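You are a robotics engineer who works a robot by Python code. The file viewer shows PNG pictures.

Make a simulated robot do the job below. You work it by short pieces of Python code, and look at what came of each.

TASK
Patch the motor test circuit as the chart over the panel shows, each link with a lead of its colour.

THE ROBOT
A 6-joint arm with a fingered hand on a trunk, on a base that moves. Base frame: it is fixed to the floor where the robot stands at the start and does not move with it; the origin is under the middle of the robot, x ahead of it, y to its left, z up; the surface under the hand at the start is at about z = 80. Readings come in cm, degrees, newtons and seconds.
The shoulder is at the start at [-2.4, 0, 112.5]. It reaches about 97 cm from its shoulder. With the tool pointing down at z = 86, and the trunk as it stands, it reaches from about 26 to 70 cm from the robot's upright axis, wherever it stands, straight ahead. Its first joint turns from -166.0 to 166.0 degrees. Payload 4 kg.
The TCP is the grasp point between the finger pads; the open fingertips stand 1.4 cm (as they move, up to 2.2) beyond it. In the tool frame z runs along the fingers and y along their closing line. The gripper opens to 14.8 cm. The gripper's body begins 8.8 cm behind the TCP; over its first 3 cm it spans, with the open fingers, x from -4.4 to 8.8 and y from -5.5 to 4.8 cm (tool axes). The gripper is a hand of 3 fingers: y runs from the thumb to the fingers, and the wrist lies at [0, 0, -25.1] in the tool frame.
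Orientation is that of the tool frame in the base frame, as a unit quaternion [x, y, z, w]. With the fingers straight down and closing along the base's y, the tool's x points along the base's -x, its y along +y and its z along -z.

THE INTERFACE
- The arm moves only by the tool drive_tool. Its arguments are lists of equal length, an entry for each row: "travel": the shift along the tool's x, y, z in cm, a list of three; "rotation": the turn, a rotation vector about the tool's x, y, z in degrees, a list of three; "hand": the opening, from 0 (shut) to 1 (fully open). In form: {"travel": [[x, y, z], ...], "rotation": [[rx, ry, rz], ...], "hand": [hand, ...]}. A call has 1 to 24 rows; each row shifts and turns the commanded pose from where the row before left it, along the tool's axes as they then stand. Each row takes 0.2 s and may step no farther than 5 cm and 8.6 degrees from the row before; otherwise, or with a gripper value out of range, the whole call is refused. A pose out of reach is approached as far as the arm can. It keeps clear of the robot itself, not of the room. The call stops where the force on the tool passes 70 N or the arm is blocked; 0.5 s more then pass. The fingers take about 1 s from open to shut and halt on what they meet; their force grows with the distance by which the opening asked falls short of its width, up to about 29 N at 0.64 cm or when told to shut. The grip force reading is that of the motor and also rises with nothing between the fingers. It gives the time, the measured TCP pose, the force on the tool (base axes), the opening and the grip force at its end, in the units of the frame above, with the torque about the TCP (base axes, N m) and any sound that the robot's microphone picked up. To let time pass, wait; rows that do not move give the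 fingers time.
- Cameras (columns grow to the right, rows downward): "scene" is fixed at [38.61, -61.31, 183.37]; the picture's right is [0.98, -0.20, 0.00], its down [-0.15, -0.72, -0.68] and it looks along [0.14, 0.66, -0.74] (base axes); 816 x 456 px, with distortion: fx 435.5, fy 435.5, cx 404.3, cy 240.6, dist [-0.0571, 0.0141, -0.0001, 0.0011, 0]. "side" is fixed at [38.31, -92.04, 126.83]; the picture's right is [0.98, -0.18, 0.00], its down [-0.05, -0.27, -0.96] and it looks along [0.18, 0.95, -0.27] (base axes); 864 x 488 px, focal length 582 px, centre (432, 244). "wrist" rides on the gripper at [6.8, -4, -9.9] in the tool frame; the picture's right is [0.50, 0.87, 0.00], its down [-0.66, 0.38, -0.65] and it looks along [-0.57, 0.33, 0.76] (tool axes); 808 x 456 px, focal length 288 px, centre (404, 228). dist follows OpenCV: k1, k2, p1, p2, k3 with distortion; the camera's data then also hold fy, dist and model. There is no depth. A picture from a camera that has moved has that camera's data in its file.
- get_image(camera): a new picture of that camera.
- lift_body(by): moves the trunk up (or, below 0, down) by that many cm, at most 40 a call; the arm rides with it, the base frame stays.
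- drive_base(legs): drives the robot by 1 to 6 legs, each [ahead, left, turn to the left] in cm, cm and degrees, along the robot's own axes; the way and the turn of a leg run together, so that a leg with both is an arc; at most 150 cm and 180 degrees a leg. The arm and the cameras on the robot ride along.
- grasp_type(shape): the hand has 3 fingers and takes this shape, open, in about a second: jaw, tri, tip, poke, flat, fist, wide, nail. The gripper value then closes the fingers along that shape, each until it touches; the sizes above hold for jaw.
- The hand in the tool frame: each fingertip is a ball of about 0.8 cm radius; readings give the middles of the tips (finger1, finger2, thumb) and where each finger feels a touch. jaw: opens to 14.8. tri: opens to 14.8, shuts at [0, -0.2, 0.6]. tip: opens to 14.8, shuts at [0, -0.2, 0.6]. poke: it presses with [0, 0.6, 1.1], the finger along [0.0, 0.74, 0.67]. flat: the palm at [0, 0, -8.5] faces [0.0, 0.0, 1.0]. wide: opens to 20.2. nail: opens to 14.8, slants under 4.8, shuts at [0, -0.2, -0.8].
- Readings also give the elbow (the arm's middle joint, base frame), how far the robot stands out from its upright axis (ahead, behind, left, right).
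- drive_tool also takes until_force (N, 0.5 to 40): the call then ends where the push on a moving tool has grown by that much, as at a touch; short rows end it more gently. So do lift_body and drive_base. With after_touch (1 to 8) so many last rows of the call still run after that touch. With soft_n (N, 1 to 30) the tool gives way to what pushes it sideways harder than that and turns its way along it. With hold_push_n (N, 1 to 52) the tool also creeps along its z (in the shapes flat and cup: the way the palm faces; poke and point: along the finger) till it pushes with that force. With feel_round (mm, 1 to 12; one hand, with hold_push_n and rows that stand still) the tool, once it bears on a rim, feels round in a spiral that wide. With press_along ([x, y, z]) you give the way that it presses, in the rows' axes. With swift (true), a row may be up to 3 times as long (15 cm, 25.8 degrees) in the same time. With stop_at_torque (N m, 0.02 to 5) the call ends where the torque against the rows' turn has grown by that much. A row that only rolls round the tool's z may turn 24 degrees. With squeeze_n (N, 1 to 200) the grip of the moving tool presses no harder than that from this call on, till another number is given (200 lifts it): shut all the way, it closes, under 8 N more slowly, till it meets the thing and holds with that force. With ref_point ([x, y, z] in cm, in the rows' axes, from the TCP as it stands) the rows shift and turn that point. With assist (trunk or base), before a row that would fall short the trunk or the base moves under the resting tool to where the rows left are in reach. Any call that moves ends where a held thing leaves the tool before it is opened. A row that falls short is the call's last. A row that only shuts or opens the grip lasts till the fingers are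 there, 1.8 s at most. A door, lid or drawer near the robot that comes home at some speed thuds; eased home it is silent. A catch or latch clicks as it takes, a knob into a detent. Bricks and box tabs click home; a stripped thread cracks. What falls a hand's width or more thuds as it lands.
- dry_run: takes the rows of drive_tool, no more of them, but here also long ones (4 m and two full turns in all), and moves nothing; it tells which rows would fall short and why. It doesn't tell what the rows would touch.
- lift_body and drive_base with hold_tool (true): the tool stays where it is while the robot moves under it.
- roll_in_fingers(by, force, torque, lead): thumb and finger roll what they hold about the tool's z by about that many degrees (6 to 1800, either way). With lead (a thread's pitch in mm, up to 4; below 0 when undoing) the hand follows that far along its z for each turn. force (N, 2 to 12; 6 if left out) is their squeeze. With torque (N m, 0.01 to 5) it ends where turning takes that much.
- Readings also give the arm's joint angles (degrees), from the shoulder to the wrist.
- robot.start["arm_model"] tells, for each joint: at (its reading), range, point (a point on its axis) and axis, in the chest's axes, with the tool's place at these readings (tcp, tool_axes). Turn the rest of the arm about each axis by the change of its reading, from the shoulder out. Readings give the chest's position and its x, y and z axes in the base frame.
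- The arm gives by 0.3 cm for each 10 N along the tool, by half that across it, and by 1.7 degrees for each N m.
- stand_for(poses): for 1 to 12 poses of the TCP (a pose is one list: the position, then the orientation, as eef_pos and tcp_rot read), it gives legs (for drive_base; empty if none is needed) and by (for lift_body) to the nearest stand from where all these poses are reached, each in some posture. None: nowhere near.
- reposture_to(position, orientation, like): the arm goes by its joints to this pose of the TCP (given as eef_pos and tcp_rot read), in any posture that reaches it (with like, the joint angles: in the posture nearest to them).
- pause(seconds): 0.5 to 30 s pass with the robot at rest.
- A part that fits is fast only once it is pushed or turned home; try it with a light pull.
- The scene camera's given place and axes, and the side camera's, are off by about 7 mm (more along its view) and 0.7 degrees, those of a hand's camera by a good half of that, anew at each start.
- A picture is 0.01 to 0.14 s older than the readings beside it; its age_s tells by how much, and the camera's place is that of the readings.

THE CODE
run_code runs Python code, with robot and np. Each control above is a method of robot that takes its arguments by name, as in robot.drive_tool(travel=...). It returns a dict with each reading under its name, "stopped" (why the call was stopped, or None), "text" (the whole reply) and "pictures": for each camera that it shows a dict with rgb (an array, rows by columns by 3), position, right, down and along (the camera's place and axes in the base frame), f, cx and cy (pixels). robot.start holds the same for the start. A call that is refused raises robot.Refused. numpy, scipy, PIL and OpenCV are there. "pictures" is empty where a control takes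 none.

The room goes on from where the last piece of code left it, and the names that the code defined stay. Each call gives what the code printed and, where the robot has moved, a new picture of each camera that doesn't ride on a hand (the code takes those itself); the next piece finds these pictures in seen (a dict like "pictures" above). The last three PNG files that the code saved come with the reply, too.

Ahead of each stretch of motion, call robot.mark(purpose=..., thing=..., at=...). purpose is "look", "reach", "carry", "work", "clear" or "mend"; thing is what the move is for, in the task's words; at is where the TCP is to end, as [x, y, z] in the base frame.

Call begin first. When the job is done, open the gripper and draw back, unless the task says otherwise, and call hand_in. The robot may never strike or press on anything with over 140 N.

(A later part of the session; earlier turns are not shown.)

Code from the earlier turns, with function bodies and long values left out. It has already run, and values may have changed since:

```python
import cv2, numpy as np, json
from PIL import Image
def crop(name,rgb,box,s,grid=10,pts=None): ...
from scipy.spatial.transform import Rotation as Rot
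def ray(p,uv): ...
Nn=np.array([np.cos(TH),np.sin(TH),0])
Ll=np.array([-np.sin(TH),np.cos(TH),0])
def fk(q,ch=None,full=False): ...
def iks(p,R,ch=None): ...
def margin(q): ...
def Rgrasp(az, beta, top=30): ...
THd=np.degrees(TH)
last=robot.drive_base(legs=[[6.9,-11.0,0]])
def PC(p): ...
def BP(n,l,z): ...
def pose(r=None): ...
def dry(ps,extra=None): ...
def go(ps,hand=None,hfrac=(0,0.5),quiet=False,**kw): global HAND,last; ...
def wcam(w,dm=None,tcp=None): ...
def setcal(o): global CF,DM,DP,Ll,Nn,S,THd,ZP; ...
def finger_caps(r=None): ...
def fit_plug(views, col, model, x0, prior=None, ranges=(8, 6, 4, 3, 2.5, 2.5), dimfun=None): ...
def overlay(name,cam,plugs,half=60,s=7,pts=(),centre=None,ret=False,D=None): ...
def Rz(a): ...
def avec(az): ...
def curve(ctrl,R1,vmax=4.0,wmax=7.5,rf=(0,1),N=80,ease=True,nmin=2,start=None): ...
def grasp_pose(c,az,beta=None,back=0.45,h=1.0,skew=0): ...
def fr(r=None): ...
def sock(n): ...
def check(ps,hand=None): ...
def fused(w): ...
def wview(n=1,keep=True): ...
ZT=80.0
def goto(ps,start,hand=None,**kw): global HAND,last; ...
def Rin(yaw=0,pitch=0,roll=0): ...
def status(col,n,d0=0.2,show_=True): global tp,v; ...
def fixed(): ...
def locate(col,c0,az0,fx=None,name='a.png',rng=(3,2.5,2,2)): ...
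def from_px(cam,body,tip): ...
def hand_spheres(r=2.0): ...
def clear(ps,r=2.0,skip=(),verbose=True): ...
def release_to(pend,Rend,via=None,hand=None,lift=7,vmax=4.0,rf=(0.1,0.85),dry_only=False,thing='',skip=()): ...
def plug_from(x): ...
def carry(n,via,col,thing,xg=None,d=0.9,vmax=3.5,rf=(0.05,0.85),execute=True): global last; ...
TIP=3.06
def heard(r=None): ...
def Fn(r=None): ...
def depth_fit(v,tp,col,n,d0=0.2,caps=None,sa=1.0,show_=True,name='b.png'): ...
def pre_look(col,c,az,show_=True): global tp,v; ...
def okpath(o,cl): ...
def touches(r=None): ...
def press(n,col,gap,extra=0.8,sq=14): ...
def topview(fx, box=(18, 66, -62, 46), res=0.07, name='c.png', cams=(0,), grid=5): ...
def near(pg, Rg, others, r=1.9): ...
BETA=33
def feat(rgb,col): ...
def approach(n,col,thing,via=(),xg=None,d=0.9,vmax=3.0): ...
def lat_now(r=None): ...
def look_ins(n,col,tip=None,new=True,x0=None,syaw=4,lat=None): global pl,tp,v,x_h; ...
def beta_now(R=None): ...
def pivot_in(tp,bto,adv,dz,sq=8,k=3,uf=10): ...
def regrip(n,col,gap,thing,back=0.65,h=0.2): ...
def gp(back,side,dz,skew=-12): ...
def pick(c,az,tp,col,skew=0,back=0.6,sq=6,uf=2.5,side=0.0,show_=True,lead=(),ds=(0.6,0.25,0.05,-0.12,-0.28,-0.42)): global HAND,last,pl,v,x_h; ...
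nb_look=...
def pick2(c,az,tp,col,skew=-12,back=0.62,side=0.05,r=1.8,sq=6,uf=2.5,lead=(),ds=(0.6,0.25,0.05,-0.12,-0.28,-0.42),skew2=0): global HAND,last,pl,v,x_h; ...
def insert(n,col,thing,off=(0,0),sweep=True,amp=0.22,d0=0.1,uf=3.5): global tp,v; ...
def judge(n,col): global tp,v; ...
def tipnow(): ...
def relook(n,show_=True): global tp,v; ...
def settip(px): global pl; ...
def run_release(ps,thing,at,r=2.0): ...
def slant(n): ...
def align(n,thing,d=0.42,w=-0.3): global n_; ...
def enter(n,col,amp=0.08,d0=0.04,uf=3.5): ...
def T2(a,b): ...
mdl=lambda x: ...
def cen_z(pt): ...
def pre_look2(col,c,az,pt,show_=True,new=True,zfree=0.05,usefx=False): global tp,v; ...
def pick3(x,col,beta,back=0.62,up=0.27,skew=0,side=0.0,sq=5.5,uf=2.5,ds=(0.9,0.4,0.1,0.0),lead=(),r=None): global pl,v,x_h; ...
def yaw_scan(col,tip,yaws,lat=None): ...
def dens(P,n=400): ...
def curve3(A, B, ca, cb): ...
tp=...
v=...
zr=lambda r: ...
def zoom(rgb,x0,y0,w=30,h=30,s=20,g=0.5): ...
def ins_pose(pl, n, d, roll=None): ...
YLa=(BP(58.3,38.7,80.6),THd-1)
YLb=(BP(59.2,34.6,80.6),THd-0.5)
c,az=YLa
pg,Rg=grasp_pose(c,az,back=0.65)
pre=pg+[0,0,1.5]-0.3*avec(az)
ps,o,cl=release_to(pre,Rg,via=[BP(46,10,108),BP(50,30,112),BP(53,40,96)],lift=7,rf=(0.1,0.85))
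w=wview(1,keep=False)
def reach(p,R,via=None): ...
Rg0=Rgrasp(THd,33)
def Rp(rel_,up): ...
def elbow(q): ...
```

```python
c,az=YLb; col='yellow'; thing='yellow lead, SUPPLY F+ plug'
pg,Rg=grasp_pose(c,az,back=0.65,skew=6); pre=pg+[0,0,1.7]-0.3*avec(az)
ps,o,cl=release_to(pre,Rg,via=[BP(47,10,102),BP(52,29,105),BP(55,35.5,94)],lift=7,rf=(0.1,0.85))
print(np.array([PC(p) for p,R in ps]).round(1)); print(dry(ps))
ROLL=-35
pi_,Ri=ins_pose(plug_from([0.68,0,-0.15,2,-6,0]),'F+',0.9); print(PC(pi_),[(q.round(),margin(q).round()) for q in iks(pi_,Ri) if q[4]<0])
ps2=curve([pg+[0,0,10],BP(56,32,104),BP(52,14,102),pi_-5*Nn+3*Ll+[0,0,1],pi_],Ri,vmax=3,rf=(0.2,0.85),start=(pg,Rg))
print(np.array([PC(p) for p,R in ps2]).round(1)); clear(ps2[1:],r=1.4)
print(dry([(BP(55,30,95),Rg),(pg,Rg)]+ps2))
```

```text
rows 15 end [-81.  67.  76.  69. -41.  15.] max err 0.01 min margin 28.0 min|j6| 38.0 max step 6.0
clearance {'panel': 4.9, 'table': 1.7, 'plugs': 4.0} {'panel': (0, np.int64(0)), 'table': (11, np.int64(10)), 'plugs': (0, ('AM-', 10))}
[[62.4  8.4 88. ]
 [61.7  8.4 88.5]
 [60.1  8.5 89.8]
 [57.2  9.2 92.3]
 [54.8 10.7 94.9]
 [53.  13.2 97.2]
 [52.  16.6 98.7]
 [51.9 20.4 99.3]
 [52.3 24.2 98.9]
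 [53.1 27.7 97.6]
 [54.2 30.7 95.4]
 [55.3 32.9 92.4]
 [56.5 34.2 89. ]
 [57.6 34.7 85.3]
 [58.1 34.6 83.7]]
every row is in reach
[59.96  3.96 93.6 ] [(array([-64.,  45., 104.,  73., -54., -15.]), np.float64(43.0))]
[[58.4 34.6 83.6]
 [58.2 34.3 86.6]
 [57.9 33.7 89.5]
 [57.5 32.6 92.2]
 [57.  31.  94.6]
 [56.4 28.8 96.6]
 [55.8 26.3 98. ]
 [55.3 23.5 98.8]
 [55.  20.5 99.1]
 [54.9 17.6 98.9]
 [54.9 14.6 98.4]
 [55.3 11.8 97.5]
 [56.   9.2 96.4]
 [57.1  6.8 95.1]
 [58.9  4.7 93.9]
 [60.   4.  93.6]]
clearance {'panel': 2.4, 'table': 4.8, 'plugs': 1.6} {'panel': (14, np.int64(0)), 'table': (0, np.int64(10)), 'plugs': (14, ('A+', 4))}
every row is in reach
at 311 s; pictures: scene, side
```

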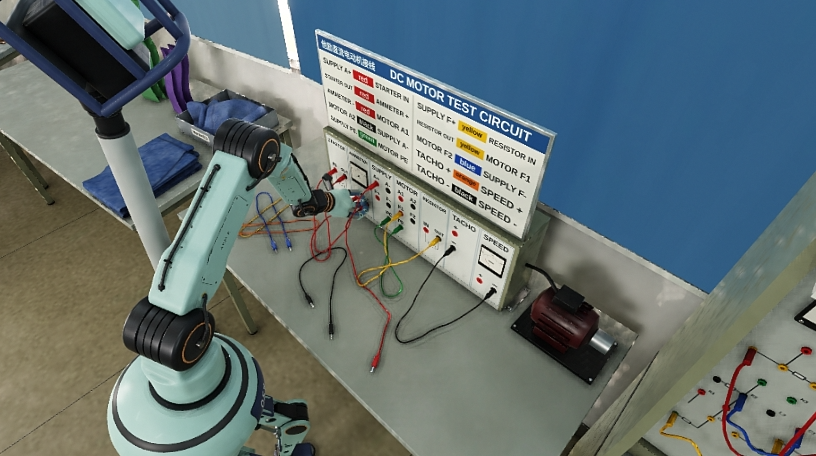

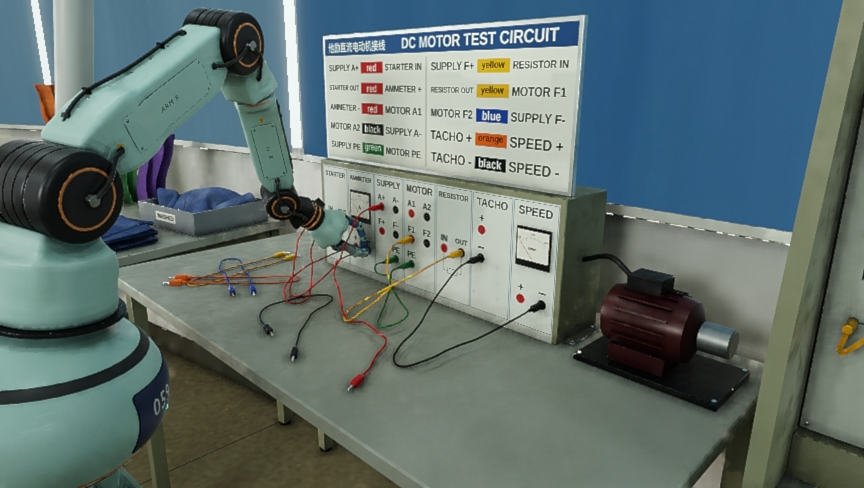

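```python
if okpath(o,cl):
    run_release(ps,thing,pg,r=1.85); c,az=pre_look(col,c,az); nb=nb_look(col,YLa)
    Image.fromarray(v['rgb']).save('a.png')
```

```text
stopped: None | t=315.0 eef_pos=[28.14, 61.25, 83.3] contact_force=[-0.5, 0.1, -0.1] torque=[0.0, 0.01, 0.02] finger_gap=2.2 grip_force=0.1 fingertips=[[1.55, 0.85, 0.64], [-1.62, 0.9, 0.55], [0.01, -1.86, 0.68]] joint angles=[-80.7, 67.2, 0.0, 75.8, 68.8, -41.4, 15.2]
    ["joints allow a turn about the tool's z of: [150.0, -180.0]"]
wrist fit [28.93 61.64 45.27] {'n': 61, 'of': 65, 'inl': 48, 'mad': 0.48} moved by [-0.21 -0.43] 11.2
nb [25.83 64.62 41.81] {'n': 125, 'of': 130, 'inl': 87, 'mad': 0.65} in own frame [-0.07  4.29  0.  ] -3.459132902436423
at 315 s; pictures: scene, side, b.png, a.png
```

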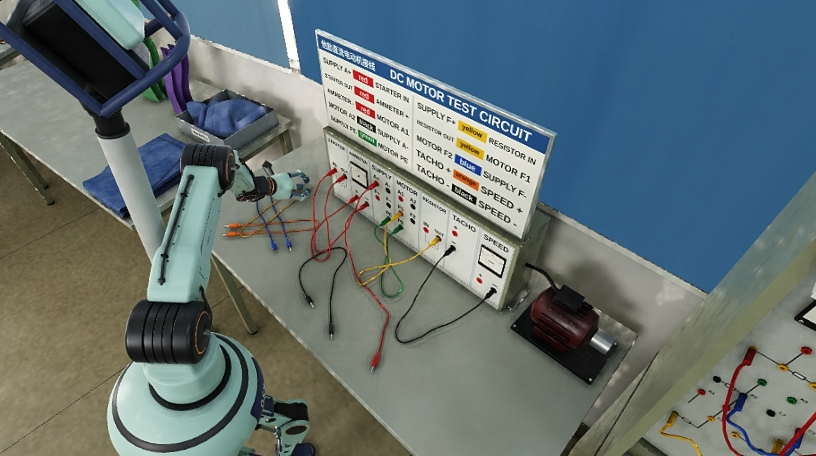

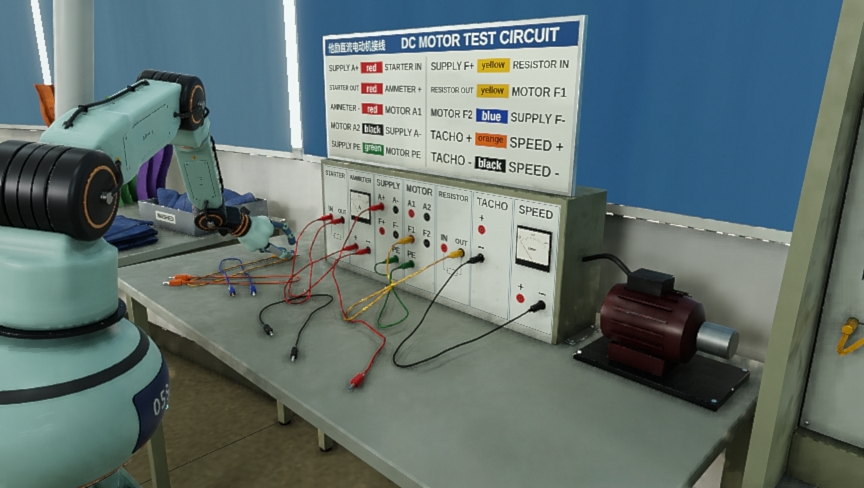

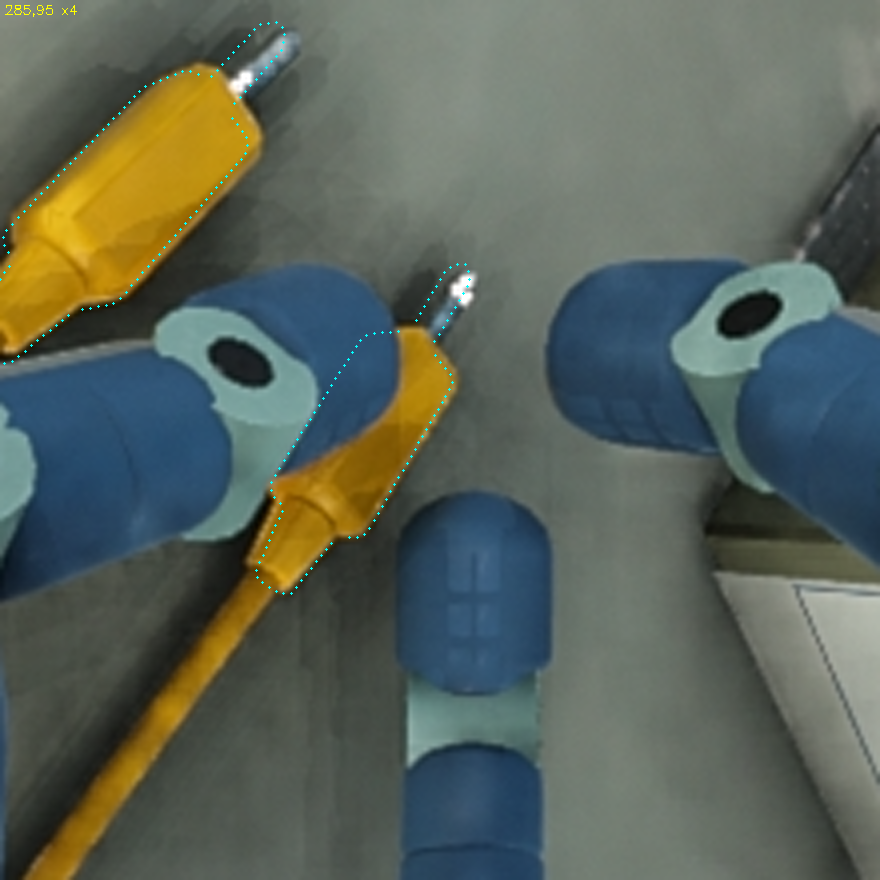

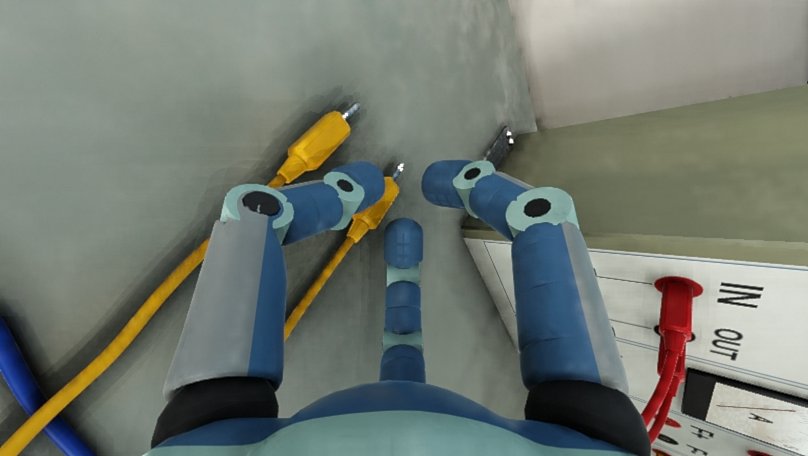

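```python
cam=wcam(v,tcp=tp); caps=finger_caps(); res=[]
for (c0,a0) in ((c,40),(nb[0],38)):
    best=None
    for r0 in (-35,-20,0,20,35):
        def m_(x): 
            h=0.56*(abs(np.cos(np.radians(x[3])))+abs(np.sin(np.radians(x[3]))))-0.2*min(abs(np.sin(np.radians(x[3]))),abs(np.cos(np.radians(x[3]))))
            return np.r_[x[:2],ZP-0.56+h+x[4]],Rot.from_euler('ZX',[x[2],x[3]],degrees=True).as_matrix()
        x,info=fit_plug([(cam,caps)],col,m_,np.r_[c0[:2],a0,r0,0],ranges=(10,7,5,4,3,2.5),prior=lambda x:np.r_[x[4]/0.1])
        print(r0,x,info)
        sc=info['inl']-50*info['mad']
        if best is None or sc>best[0]: best=(sc,x,m_(x))
    res.append(best)
overlay('b.png',cam,[r[2] for r in res],half=110,s=4,centre=(395,205)); print([r[1] for r in res])
```

```text
-35 [ 28.92  61.56  41.99 -36.87  -0.01] {'n': 61, 'of': 64, 'inl': 51, 'mad': 0.22}
-20 [ 28.89  61.56  42.37 -30.77   0.01] {'n': 60, 'of': 64, 'inl': 55, 'mad': 0.25}
0 [ 28.88  61.57  42.6  -30.04   0.01] {'n': 60, 'of': 64, 'inl': 53, 'mad': 0.21}
20 [28.45 61.74 45.27 12.22  0.47] {'n': 64, 'of': 68, 'inl': 54, 'mad': 0.34}
35 [28.92 61.56 41.97 53.42  0.  ] {'n': 61, 'of': 64, 'inl': 51, 'mad': 0.2}
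-35 [ 25.21  64.43  39.75 -20.68   1.06] {'n': 133, 'of': 145, 'inl': 102, 'mad': 0.4}
-20 [ 25.21  64.43  39.71 -20.6    1.06] {'n': 134, 'of': 145, 'inl': 104, 'mad': 0.43}
0 [25.47 64.52 40.99  0.25  0.72] {'n': 134, 'of': 140, 'inl': 102, 'mad': 0.43}
20 [25.48 64.53 40.98  0.7   0.7 ] {'n': 134, 'of': 140, 'inl': 104, 'mad': 0.38}
35 [25.37 64.48 40.18 65.16  0.84] {'n': 133, 'of': 142, 'inl': 93, 'mad': 0.44}
[array([ 28.89,  61.56,  42.37, -30.77,   0.01]), array([25.48, 64.53, 40.98,  0.7 ,  0.7 ])]
at 315 s; pictures: b.png
```

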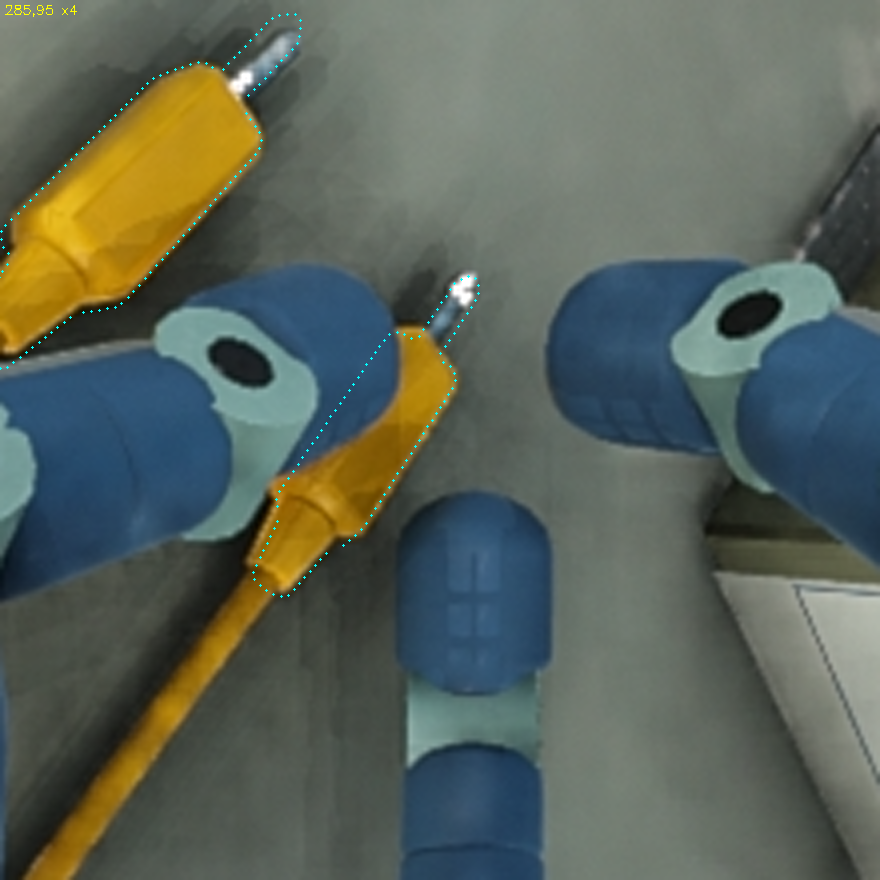

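```python
def onz(cam,px,z):
    r_=np.ravel(ray(cam,np.array(px,float)))[-3:]; return cam['position']+r_*(z-cam['position'][2])/r_[2]
for nm,(t_,e_) in dict(b=((402.6,163.2),(351.2,239.5)),a=((359.3,103.3),(283.5,181.0))).items():
    for z in (ZP,ZP+0.3,ZP+0.6):
        A_,B_=onz(cam,t_,z),onz(cam,e_,z); d=A_-B_; L_=np.linalg.norm(d); cc=A_-d/L_*(TIP+0.03)
        print(nm,round(z,2),'len',round(L_,2),'az',round(np.degrees(np.arctan2(d[1],d[0])),1),'centre',cc)
print(ZP,ZT,tp[0],pose()[0],v['sock'])
Image.fromarray(np.hstack([zoom(v['rgb'],268,92,100,100,6,0.9),zoom(v['rgb'],330,152,100,100,6,0.9)])).save('b.png')
```

```text
b 80.6 len 5.57 az 42.2 centre [28.94 61.67 80.6 ]
b 80.9 len 5.43 az 42.2 centre [28.61 61.64 80.9 ]
b 81.2 len 5.29 az 42.2 centre [28.29 61.61 81.2 ]
a 80.6 len 5.66 az 40.1 centre [26.03 64.66 80.6 ]
a 80.9 len 5.51 az 40.1 centre [25.78 64.56 80.9 ]
a 81.2 len 5.37 az 40.1 centre [25.54 64.45 81.2 ]
80.60398752116227 80.0 [28.17 61.29 83.36] [28.14 61.25 83.3 ] {}
at 315 s; pictures: b.png
```

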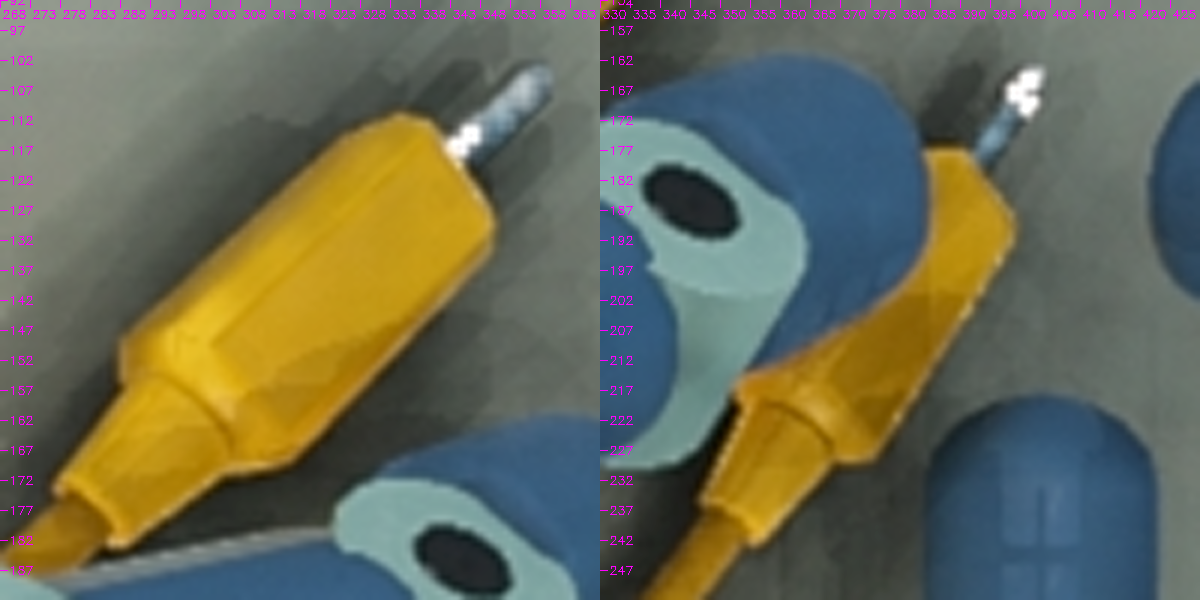

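```python
c,az=np.array([28.9,61.66,ZP]),42.3; nb=(np.array([25.97,64.63,ZP]),40.1); YLa=nb
for sk in (0,4,8):
    pg,Rg=grasp_pose(c,az,back=0.65,skew=sk); print(sk,[near(pg,Rg,[nb],r) for r in (1.4,1.85)])
print(pick(c,az,tp,col,skew=2,back=0.65,side=-0.03,sq=5.5))
```

```text
0 [[(np.float64(0.82), 23)], [(np.float64(0.5), 22)]]
4 [[(np.float64(0.98), 22)], [(np.float64(0.65), 22)]]
8 [[(np.float64(1.12), 22)], [(np.float64(0.83), 22)]]
stopped: None | t=317.6 eef_pos=[28.44, 61.2, 82.0] contact_force=[0.1, 0.6, 0.4] torque=[-0.05, -0.03, 0.0] finger_gap=1.19 grip_force=5.7 fingertips=[[0.44, 0.22, 0.18], [-0.97, 0.84, 0.5], [0.02, -1.31, 0.47]] joint angles=[-78.9, 67.4, 0.0, 78.5, 58.7, -38.9, 21.7]
    ['mean force: [-0.09, -0.08, 0.02]', 'touch: [-, [-0.87, 0.31, 0.61], [-0.26, -0.77, 0.51]]', "joints allow a turn about the tool's z of: [150.0, -190.0]", 'a touch in row 7; it went on from row 8']
TCP over plan 0.02 tips z [82.31 81.36 81.22] r [0.49 1.28 1.31] [None, [-0.87, 0.31, 0.61], [-0.26, -0.77, 0.51]]
in hand [ 0.78  0.   -0.05  2.87  4.01 -8.09] {'n': 28, 'of': 38, 'inl': 26, 'mad': 0.28}
True
at 318 s; pictures: scene, side, a.png
```

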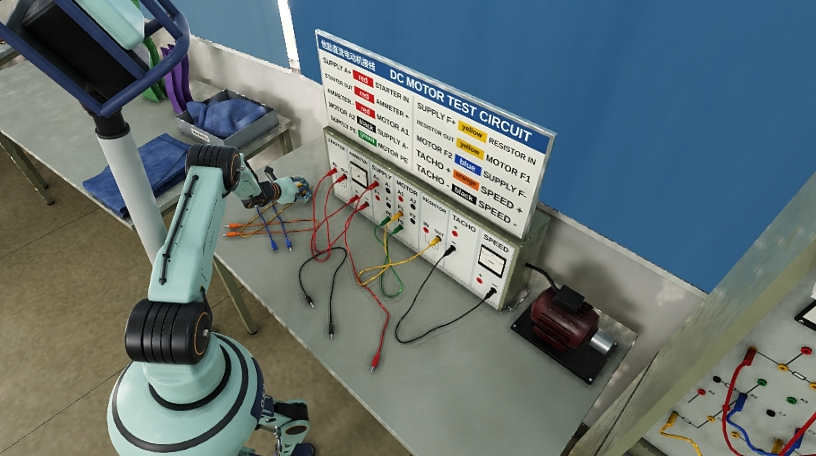

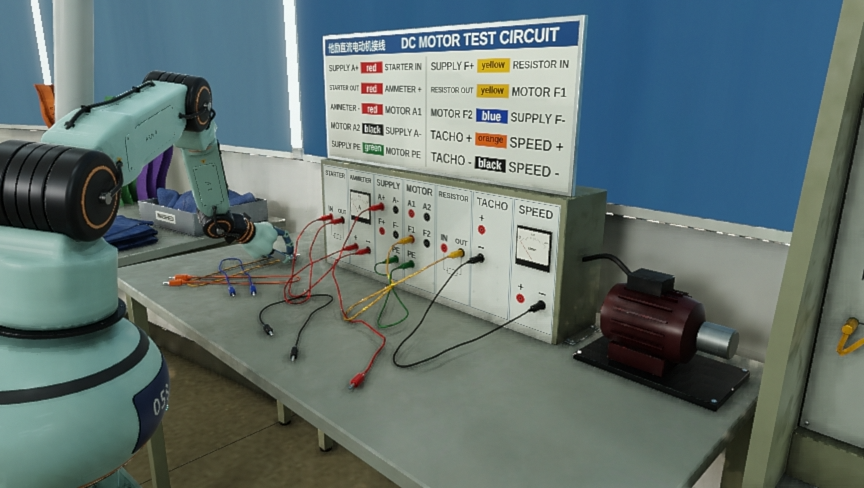

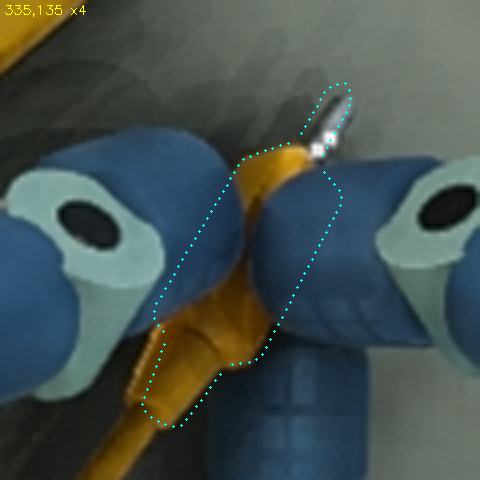

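```python
fx=fixed()
crop('a.png',fx[0]['rgb'],(295,160,415,280),9)
crop('b.png',fx[1]['rgb'],(275,195,425,325),8)
```

```text
at 318 s; pictures: a.png, b.png
```

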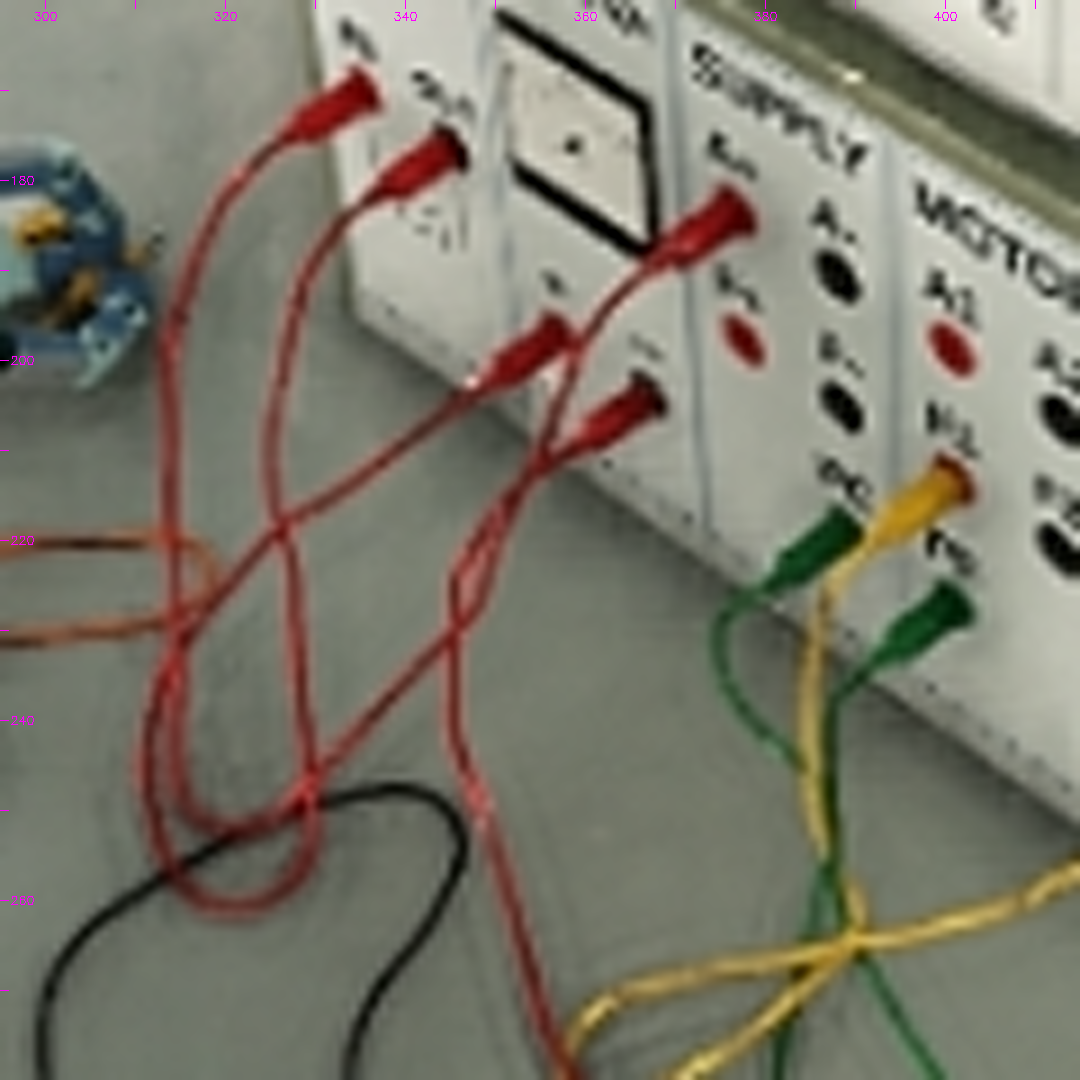

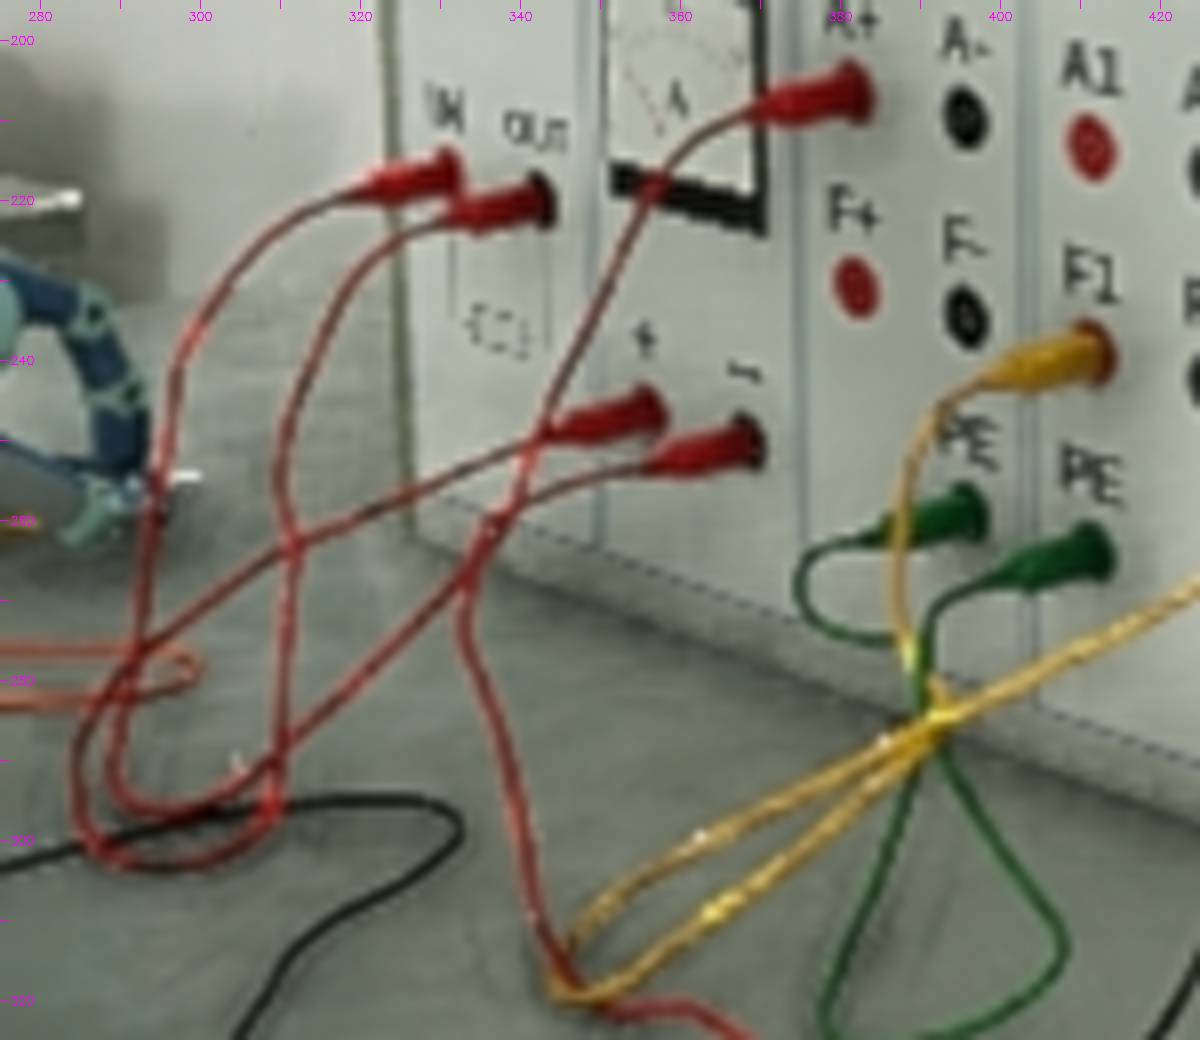

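```python
Aa=[(367.5,189.3),(363,193.5),(358.5,199.5),(356,207),(353,214.5),(350,221),(347.5,227.5),(340,235.5),(331,245)]
Bb=[(368.5,209),(362,212),(357,218),(352,228),(346,241),(341,252),(338,260),(333,268),(322,278),(310,289),(302,295)]
for r in curve3(np.array(Aa),np.array(Bb,float),fx[0],fx[1]): print(r)
print('ST_IN'); 
for r in curve3(np.array([(326,175.5),(320,181),(315.5,192),(313.8,205),(314.3,222),(314.8,240)]),np.array([(319,219),(310,223),(300,235),(296,248),(293,268),(290,285),(290,294)],float),fx[0],fx[1]): print(r)
print('ST_OUT'); 
for r in curve3(np.array([(337,181.5),(331,187),(327,197),(325,210),(327,222),(329.5,242)]),np.array([(331,222.5),(323,226),(316,236),(310.5,250),(311.5,265),(310,287),(309,297)],float),fx[0],fx[1]): print(r)
```

```text
[[60.8, 3.4, 98.4]]
[[58.9, 3.2, 98.1]]
[[57.4, 3.7, 96.4]]
[[55.8, 3.1, 94.9]]
[[54.4, 3.2, 92.7]]
[[53.3, 3.7, 90.4]]
[[52.4, 4.1, 88.1]]
[[50.3, 5.7, 84.9]]
[[47.1, 6.6, 82.4]]
ST_IN
[[60.6, 23.4, 92.6]]
[[58.0, 23.4, 91.9]]
[[54.5, 21.7, 90.4]]
[[51.5, 19.3, 88.3]]
[[48.0, 15.2, 86.0]]
[[44.4, 11.1, 83.5]]
ST_OUT
[[61.1, 18.5, 92.6]]
[[58.4, 18.4, 92.0]]
[[55.7, 17.4, 90.1]]
[[52.6, 15.0, 88.1], [53.5, 16.5, 86.5], [57.0, 22.0, 80.5]]
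[[48.3, 8.3, 90.5], [50.3, 11.6, 86.8], [51.6, 13.7, 84.3]]
[[45.9, 5.3, 85.7]]
at 318 s; pictures: none, as the robot has not moved
```

```python
ROLL=-35
p,R=pose(); pi_,Ri=ins_pose(plug_from([0.7,0,-0.1,0,-5,0]),'F+',1.0)
ps=[(p+[0,0,0.8],R)]
ps+=curve([p+[0,0,12],BP(56,33,106),BP(53,19,104),BP(57,12,93),pi_-1.2*Nn+4*Ll,pi_],Ri,vmax=2.6,rf=(0.2,0.75),start=ps[0])
print(np.array([PC(q) for q,_ in ps]).round(1)); o=check(ps); cl=clear(ps[1:],r=1.4); t_=dry(ps); print(t_)
if o[:,6].max()<0.1 and cl['plugs']>0.5 and cl['panel']>1.5 and 'short' not in t_:
    robot.mark(purpose='carry',thing=thing,at=pi_.tolist()); go(ps); print(fr())
    w=wview(1,keep=False); Image.fromarray(w['rgb']).save('a.png')
```

```text
[[58.1 34.3 82.8]
 [58.1 34.3 84.2]
 [58.  34.2 86.6]
 [57.9 33.9 89.1]
 [57.6 33.5 91.5]
 [57.3 32.8 93.9]
 [57.  31.6 96. ]
 [56.6 30.  97.9]
 [56.2 28.  99.2]
 [55.9 25.6 99.8]
 [55.8 23.1 99.8]
 [55.8 20.7 99.4]
 [56.  18.3 98.7]
 [56.3 16.1 97.7]
 [56.7 13.9 96.7]
 [57.3 11.7 95.6]
 [57.9  9.5 94.6]
 [58.7  7.3 93.9]
 [59.5  5.  93.6]
 [59.8  3.9 93.6]]
rows 20 end [-64.  44. 105.  70. -52. -14.] max err 0.02 min margin 42.0 min|j6| 37.0 max step 7.0
clearance {'panel': 2.6, 'table': 2.4, 'plugs': 1.6} {'panel': (18, np.int64(0)), 'table': (0, np.int64(10)), 'plugs': (18, ('A+', 4))}
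every row is in reach
stopped: None | t=321.9 eef_pos=[47.1, 37.14, 93.52] contact_force=[-0.4, 0.3, -0.7] torque=[-0.02, 0.02, 0.02] finger_gap=1.09 grip_force=5.5 fingertips=[[0.44, 0.22, 0.18], [-1.03, 0.92, 0.66], [0.02, -1.31, 0.47]] joint angles=[-63.6, 43.9, 0.0, 105.7, 69.8, -52.6, -14.3]
    ['touch: [[-0.1, 0.48, 1.01], [-0.66, 0.3, 0.59], [-0.11, -0.78, 0.48]]', "joints allow a turn about the tool's z of: [180.0, -150.0]"]
(array([0.49, 1.38, 1.31]), array([0.18, 0.66, 0.47]))
at 322 s; pictures: scene, side, a.png
```

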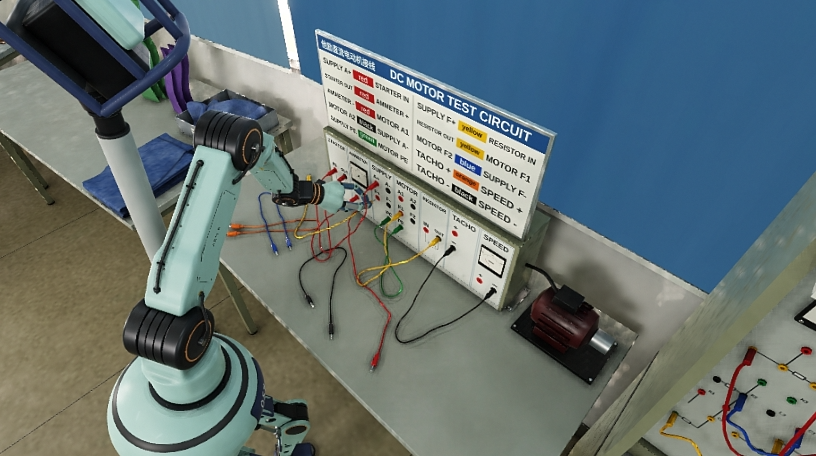

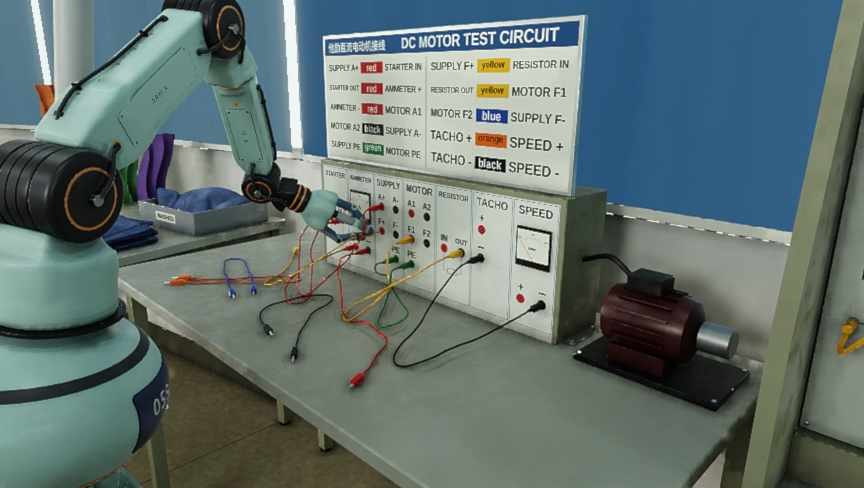

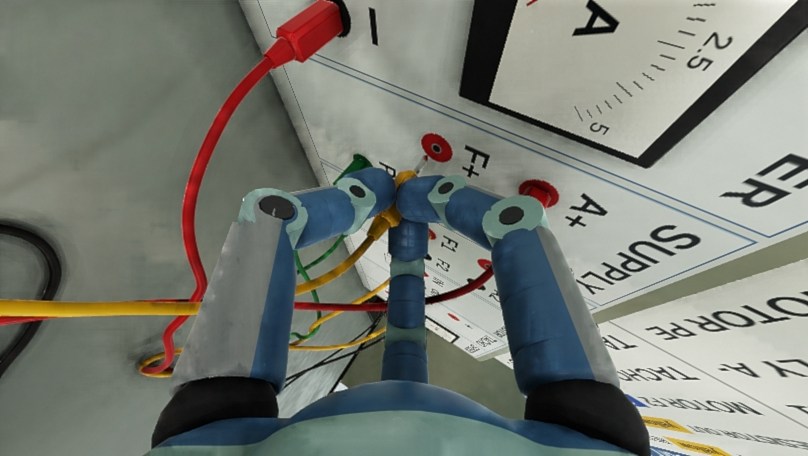

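```python
x_h=np.array([0.7,0,-0.1,0,-4,0]); look_ins('F+',col)
```

```text
['F+']
view shift [-0.    0.03 -0.03 -0.    0.    0.  ] res px 0.03
lat -0.01 in hand [ 0.79  0.02  0.04  2.54 -3.85 -0.35] axis height at pinch -0.01 {'n': 35, 'of': 42, 'inl': 33, 'mad': 0.11}
tip - socket (n,l,z) [-0.9   0.26 -0.  ] axis [ 1.    0.03 -0.04] tip px [428.53 155.33]
at 322 s; pictures: b.png
```

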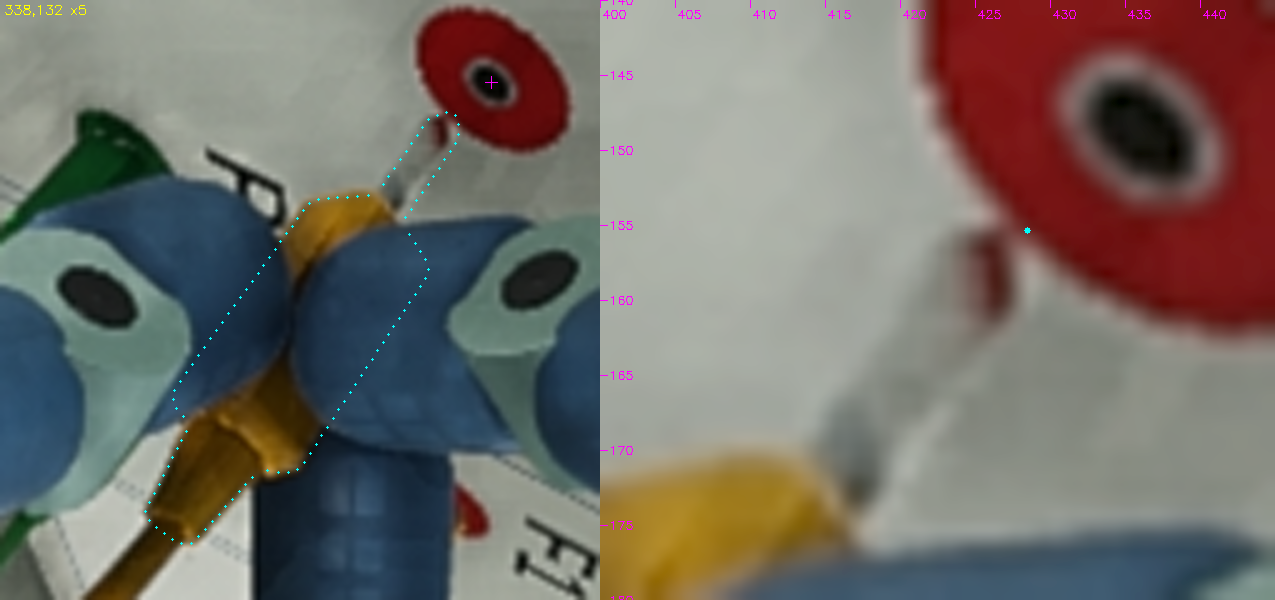

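```python
look_ins('F+',col,tip=(427.0,155.6),new=False,x0=x_h)
import shutil; shutil.copy('b.png','a.png')
align('F+',thing)
```

```text
lat -0.01 in hand [ 0.79  0.02  0.01  2.39 -2.65 -1.87] axis height at pinch -0.03 {'n': 33, 'of': 42, 'inl': 29, 'mad': 0.29}
tip - socket (n,l,z) [-0.9   0.19 -0.08] axis [ 1.    0.01 -0.06] tip px [427.17 155.67]
stopped: None | t=323.0 eef_pos=[47.22, 37.49, 93.66] contact_force=[0.1, 1.2, -0.8] torque=[0.01, 0.01, 0.0] finger_gap=1.09 grip_force=5.9 fingertips=[[0.44, 0.22, 0.18], [-1.03, 0.92, 0.66], [0.02, -1.31, 0.47]] joint angles=[-64.0, 45.5, 0.0, 105.0, 68.1, -55.9, -10.8]
    ['touch: [[0.04, 0.29, 1.06], [-0.65, 0.34, 0.6], [-0.2, -0.77, 0.5]]', "joints allow a turn about the tool's z of: [180.0, -160.0]"]
view shift [-0.03  0.02 -0.01 -0.01 -0.01 -0.01] res px 0.09
tip by the old estimate [-0.49  0.25  0.19] px [427.17 155.67] hole px [427.68 151.8 ] target seen True
at 323 s; pictures: scene, side, a.png, b.png
```

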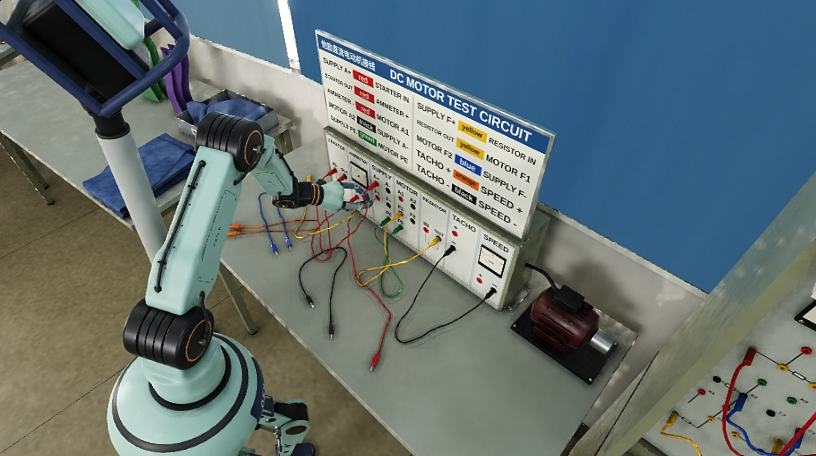

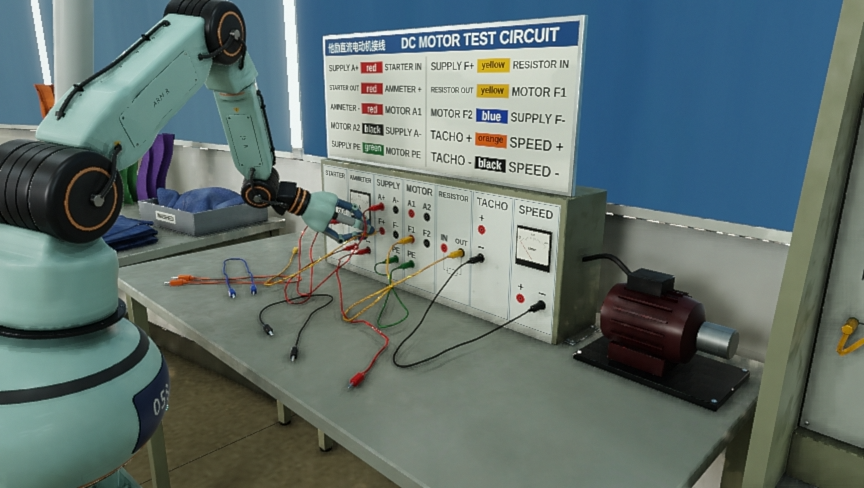

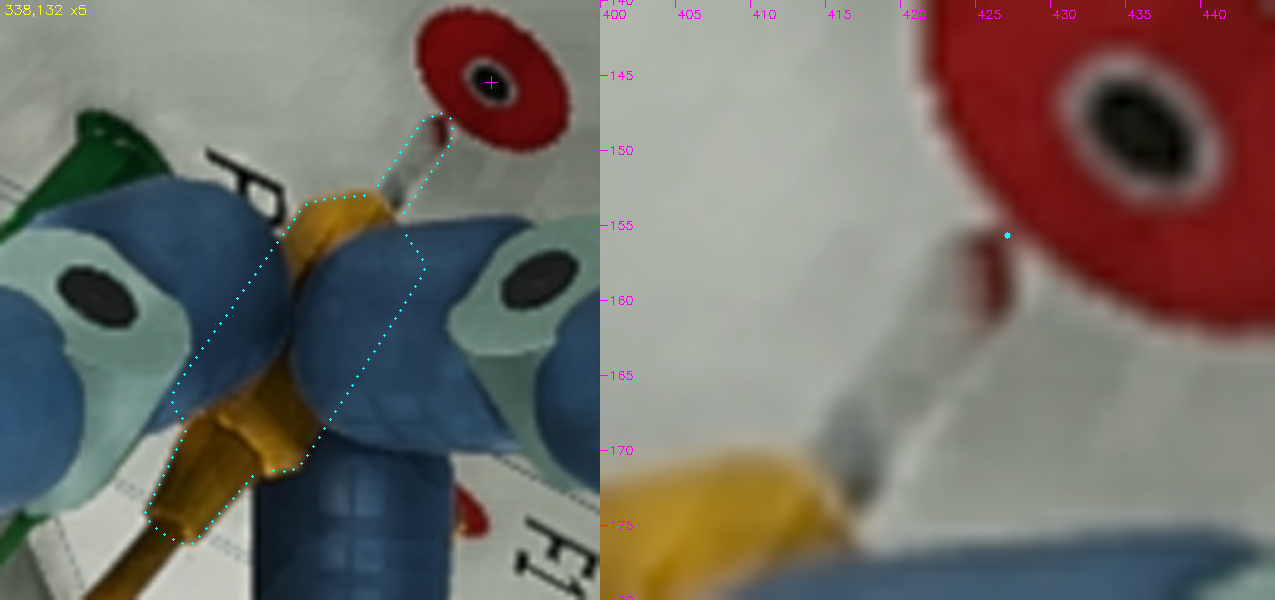

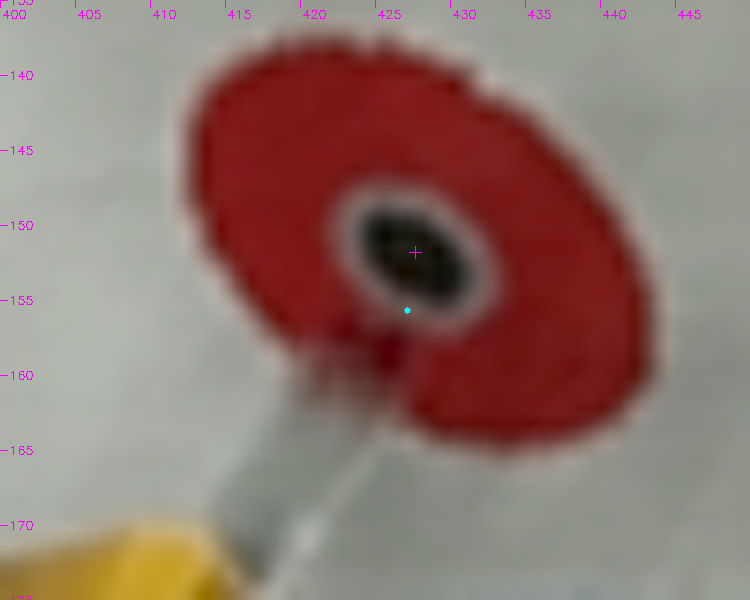

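```python
settip((426.7,155.6))
ok,x=enter('F+',col,amp=0.06,d0=0.03)
```

```text
tip shift [-0.01  0.   -0.02]
stopped: None | t=324.9 eef_pos=[48.21, 37.82, 93.32] contact_force=[-3.3, -0.7, -0.3] torque=[0.02, -0.01, -0.03] finger_gap=1.03 grip_force=5.3 fingertips=[[0.49, 0.36, 0.23], [-1.03, 0.81, 0.66], [0.02, -1.36, 0.56]] joint angles=[-63.3, 46.3, 0.0, 103.3, 68.0, -55.1, -11.7]
    ['touch: [[0.01, 0.45, 1.18], [-0.78, 0.35, 0.61], [-0.2, -0.75, 0.58]]', "joints allow a turn about the tool's z of: [180.0, -160.0]"]
view shift [-0.06  0.06  0.01 -0.02 -0.04 -0.03] res px 0.15
tip by the old estimate [ 0.42  0.04 -0.07]
gap, yaw, pitch, roll, dl, dz [ 1.28 -1.47 -1.34  1.46 -0.01  0.01] {'n': 33, 'of': 39, 'inl': 32, 'mad': 0.17}
by the hole: centre [ 0.74  0.03 -0.01] axis at pinch (left,up) [ 0.02 -0.05] yaw,pitch [ 0.7 -3.2] lat reading -0.02
entered [-3.12  1.29 -0.3 ]
at 325 s; pictures: scene, side, b.png
```

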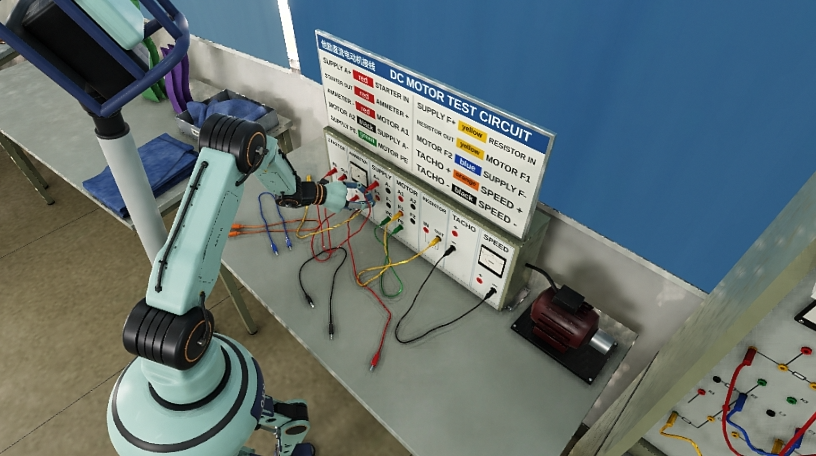

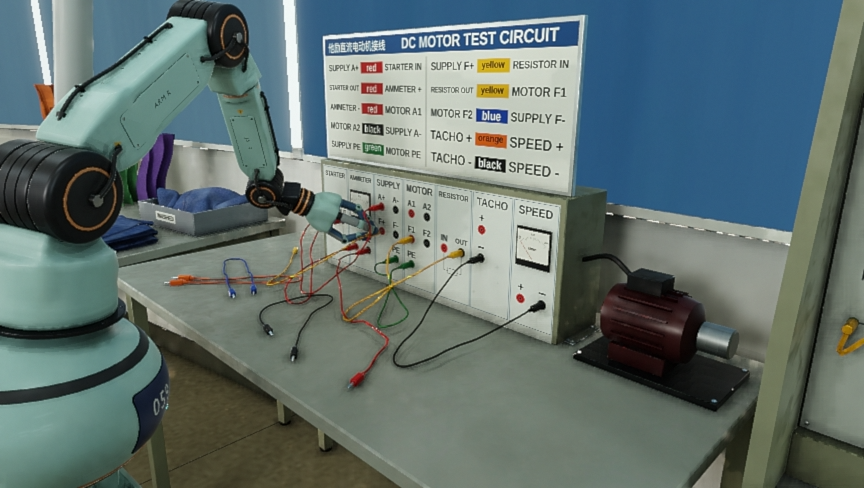

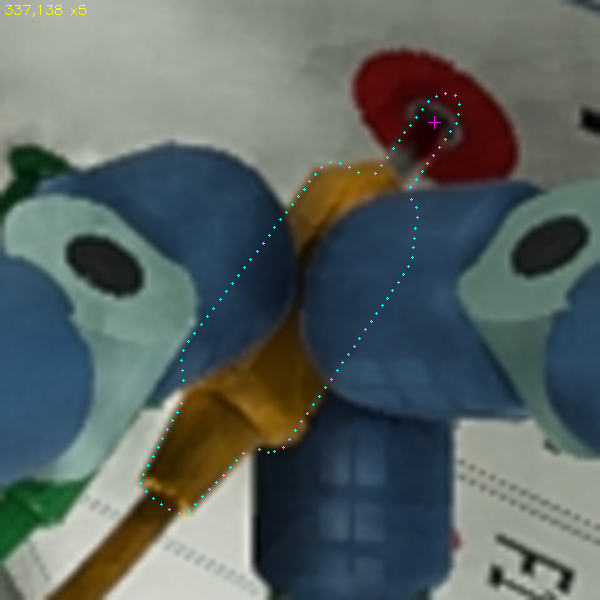

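```python
def Rin(yaw=0,pitch=0,roll=0): return Rz(THd)@Rot.from_euler('ZYX',[yaw,pitch,roll+ROLL],degrees=True).as_matrix()
ok,x=judge('F+',col)
```

```text
view shift [-0.06  0.06  0.01 -0.02 -0.04 -0.03] res px 0.15
tip by the old estimate [ 0.43  0.04 -0.07]
gap, yaw, pitch, roll, dl, dz [ 1.16  0.31 -1.83 -4.23  0.    0.  ] {'n': 31, 'of': 41, 'inl': 28, 'mad': 0.15}
by the hole: centre [ 0.86 -0.01 -0.06] axis at pinch (left,up) [-0.04 -0.13] yaw,pitch [ 1.9 -4.6] lat reading -0.02
entered [-3.12  1.29 -0.3 ]
at 325 s; pictures: b.png
```

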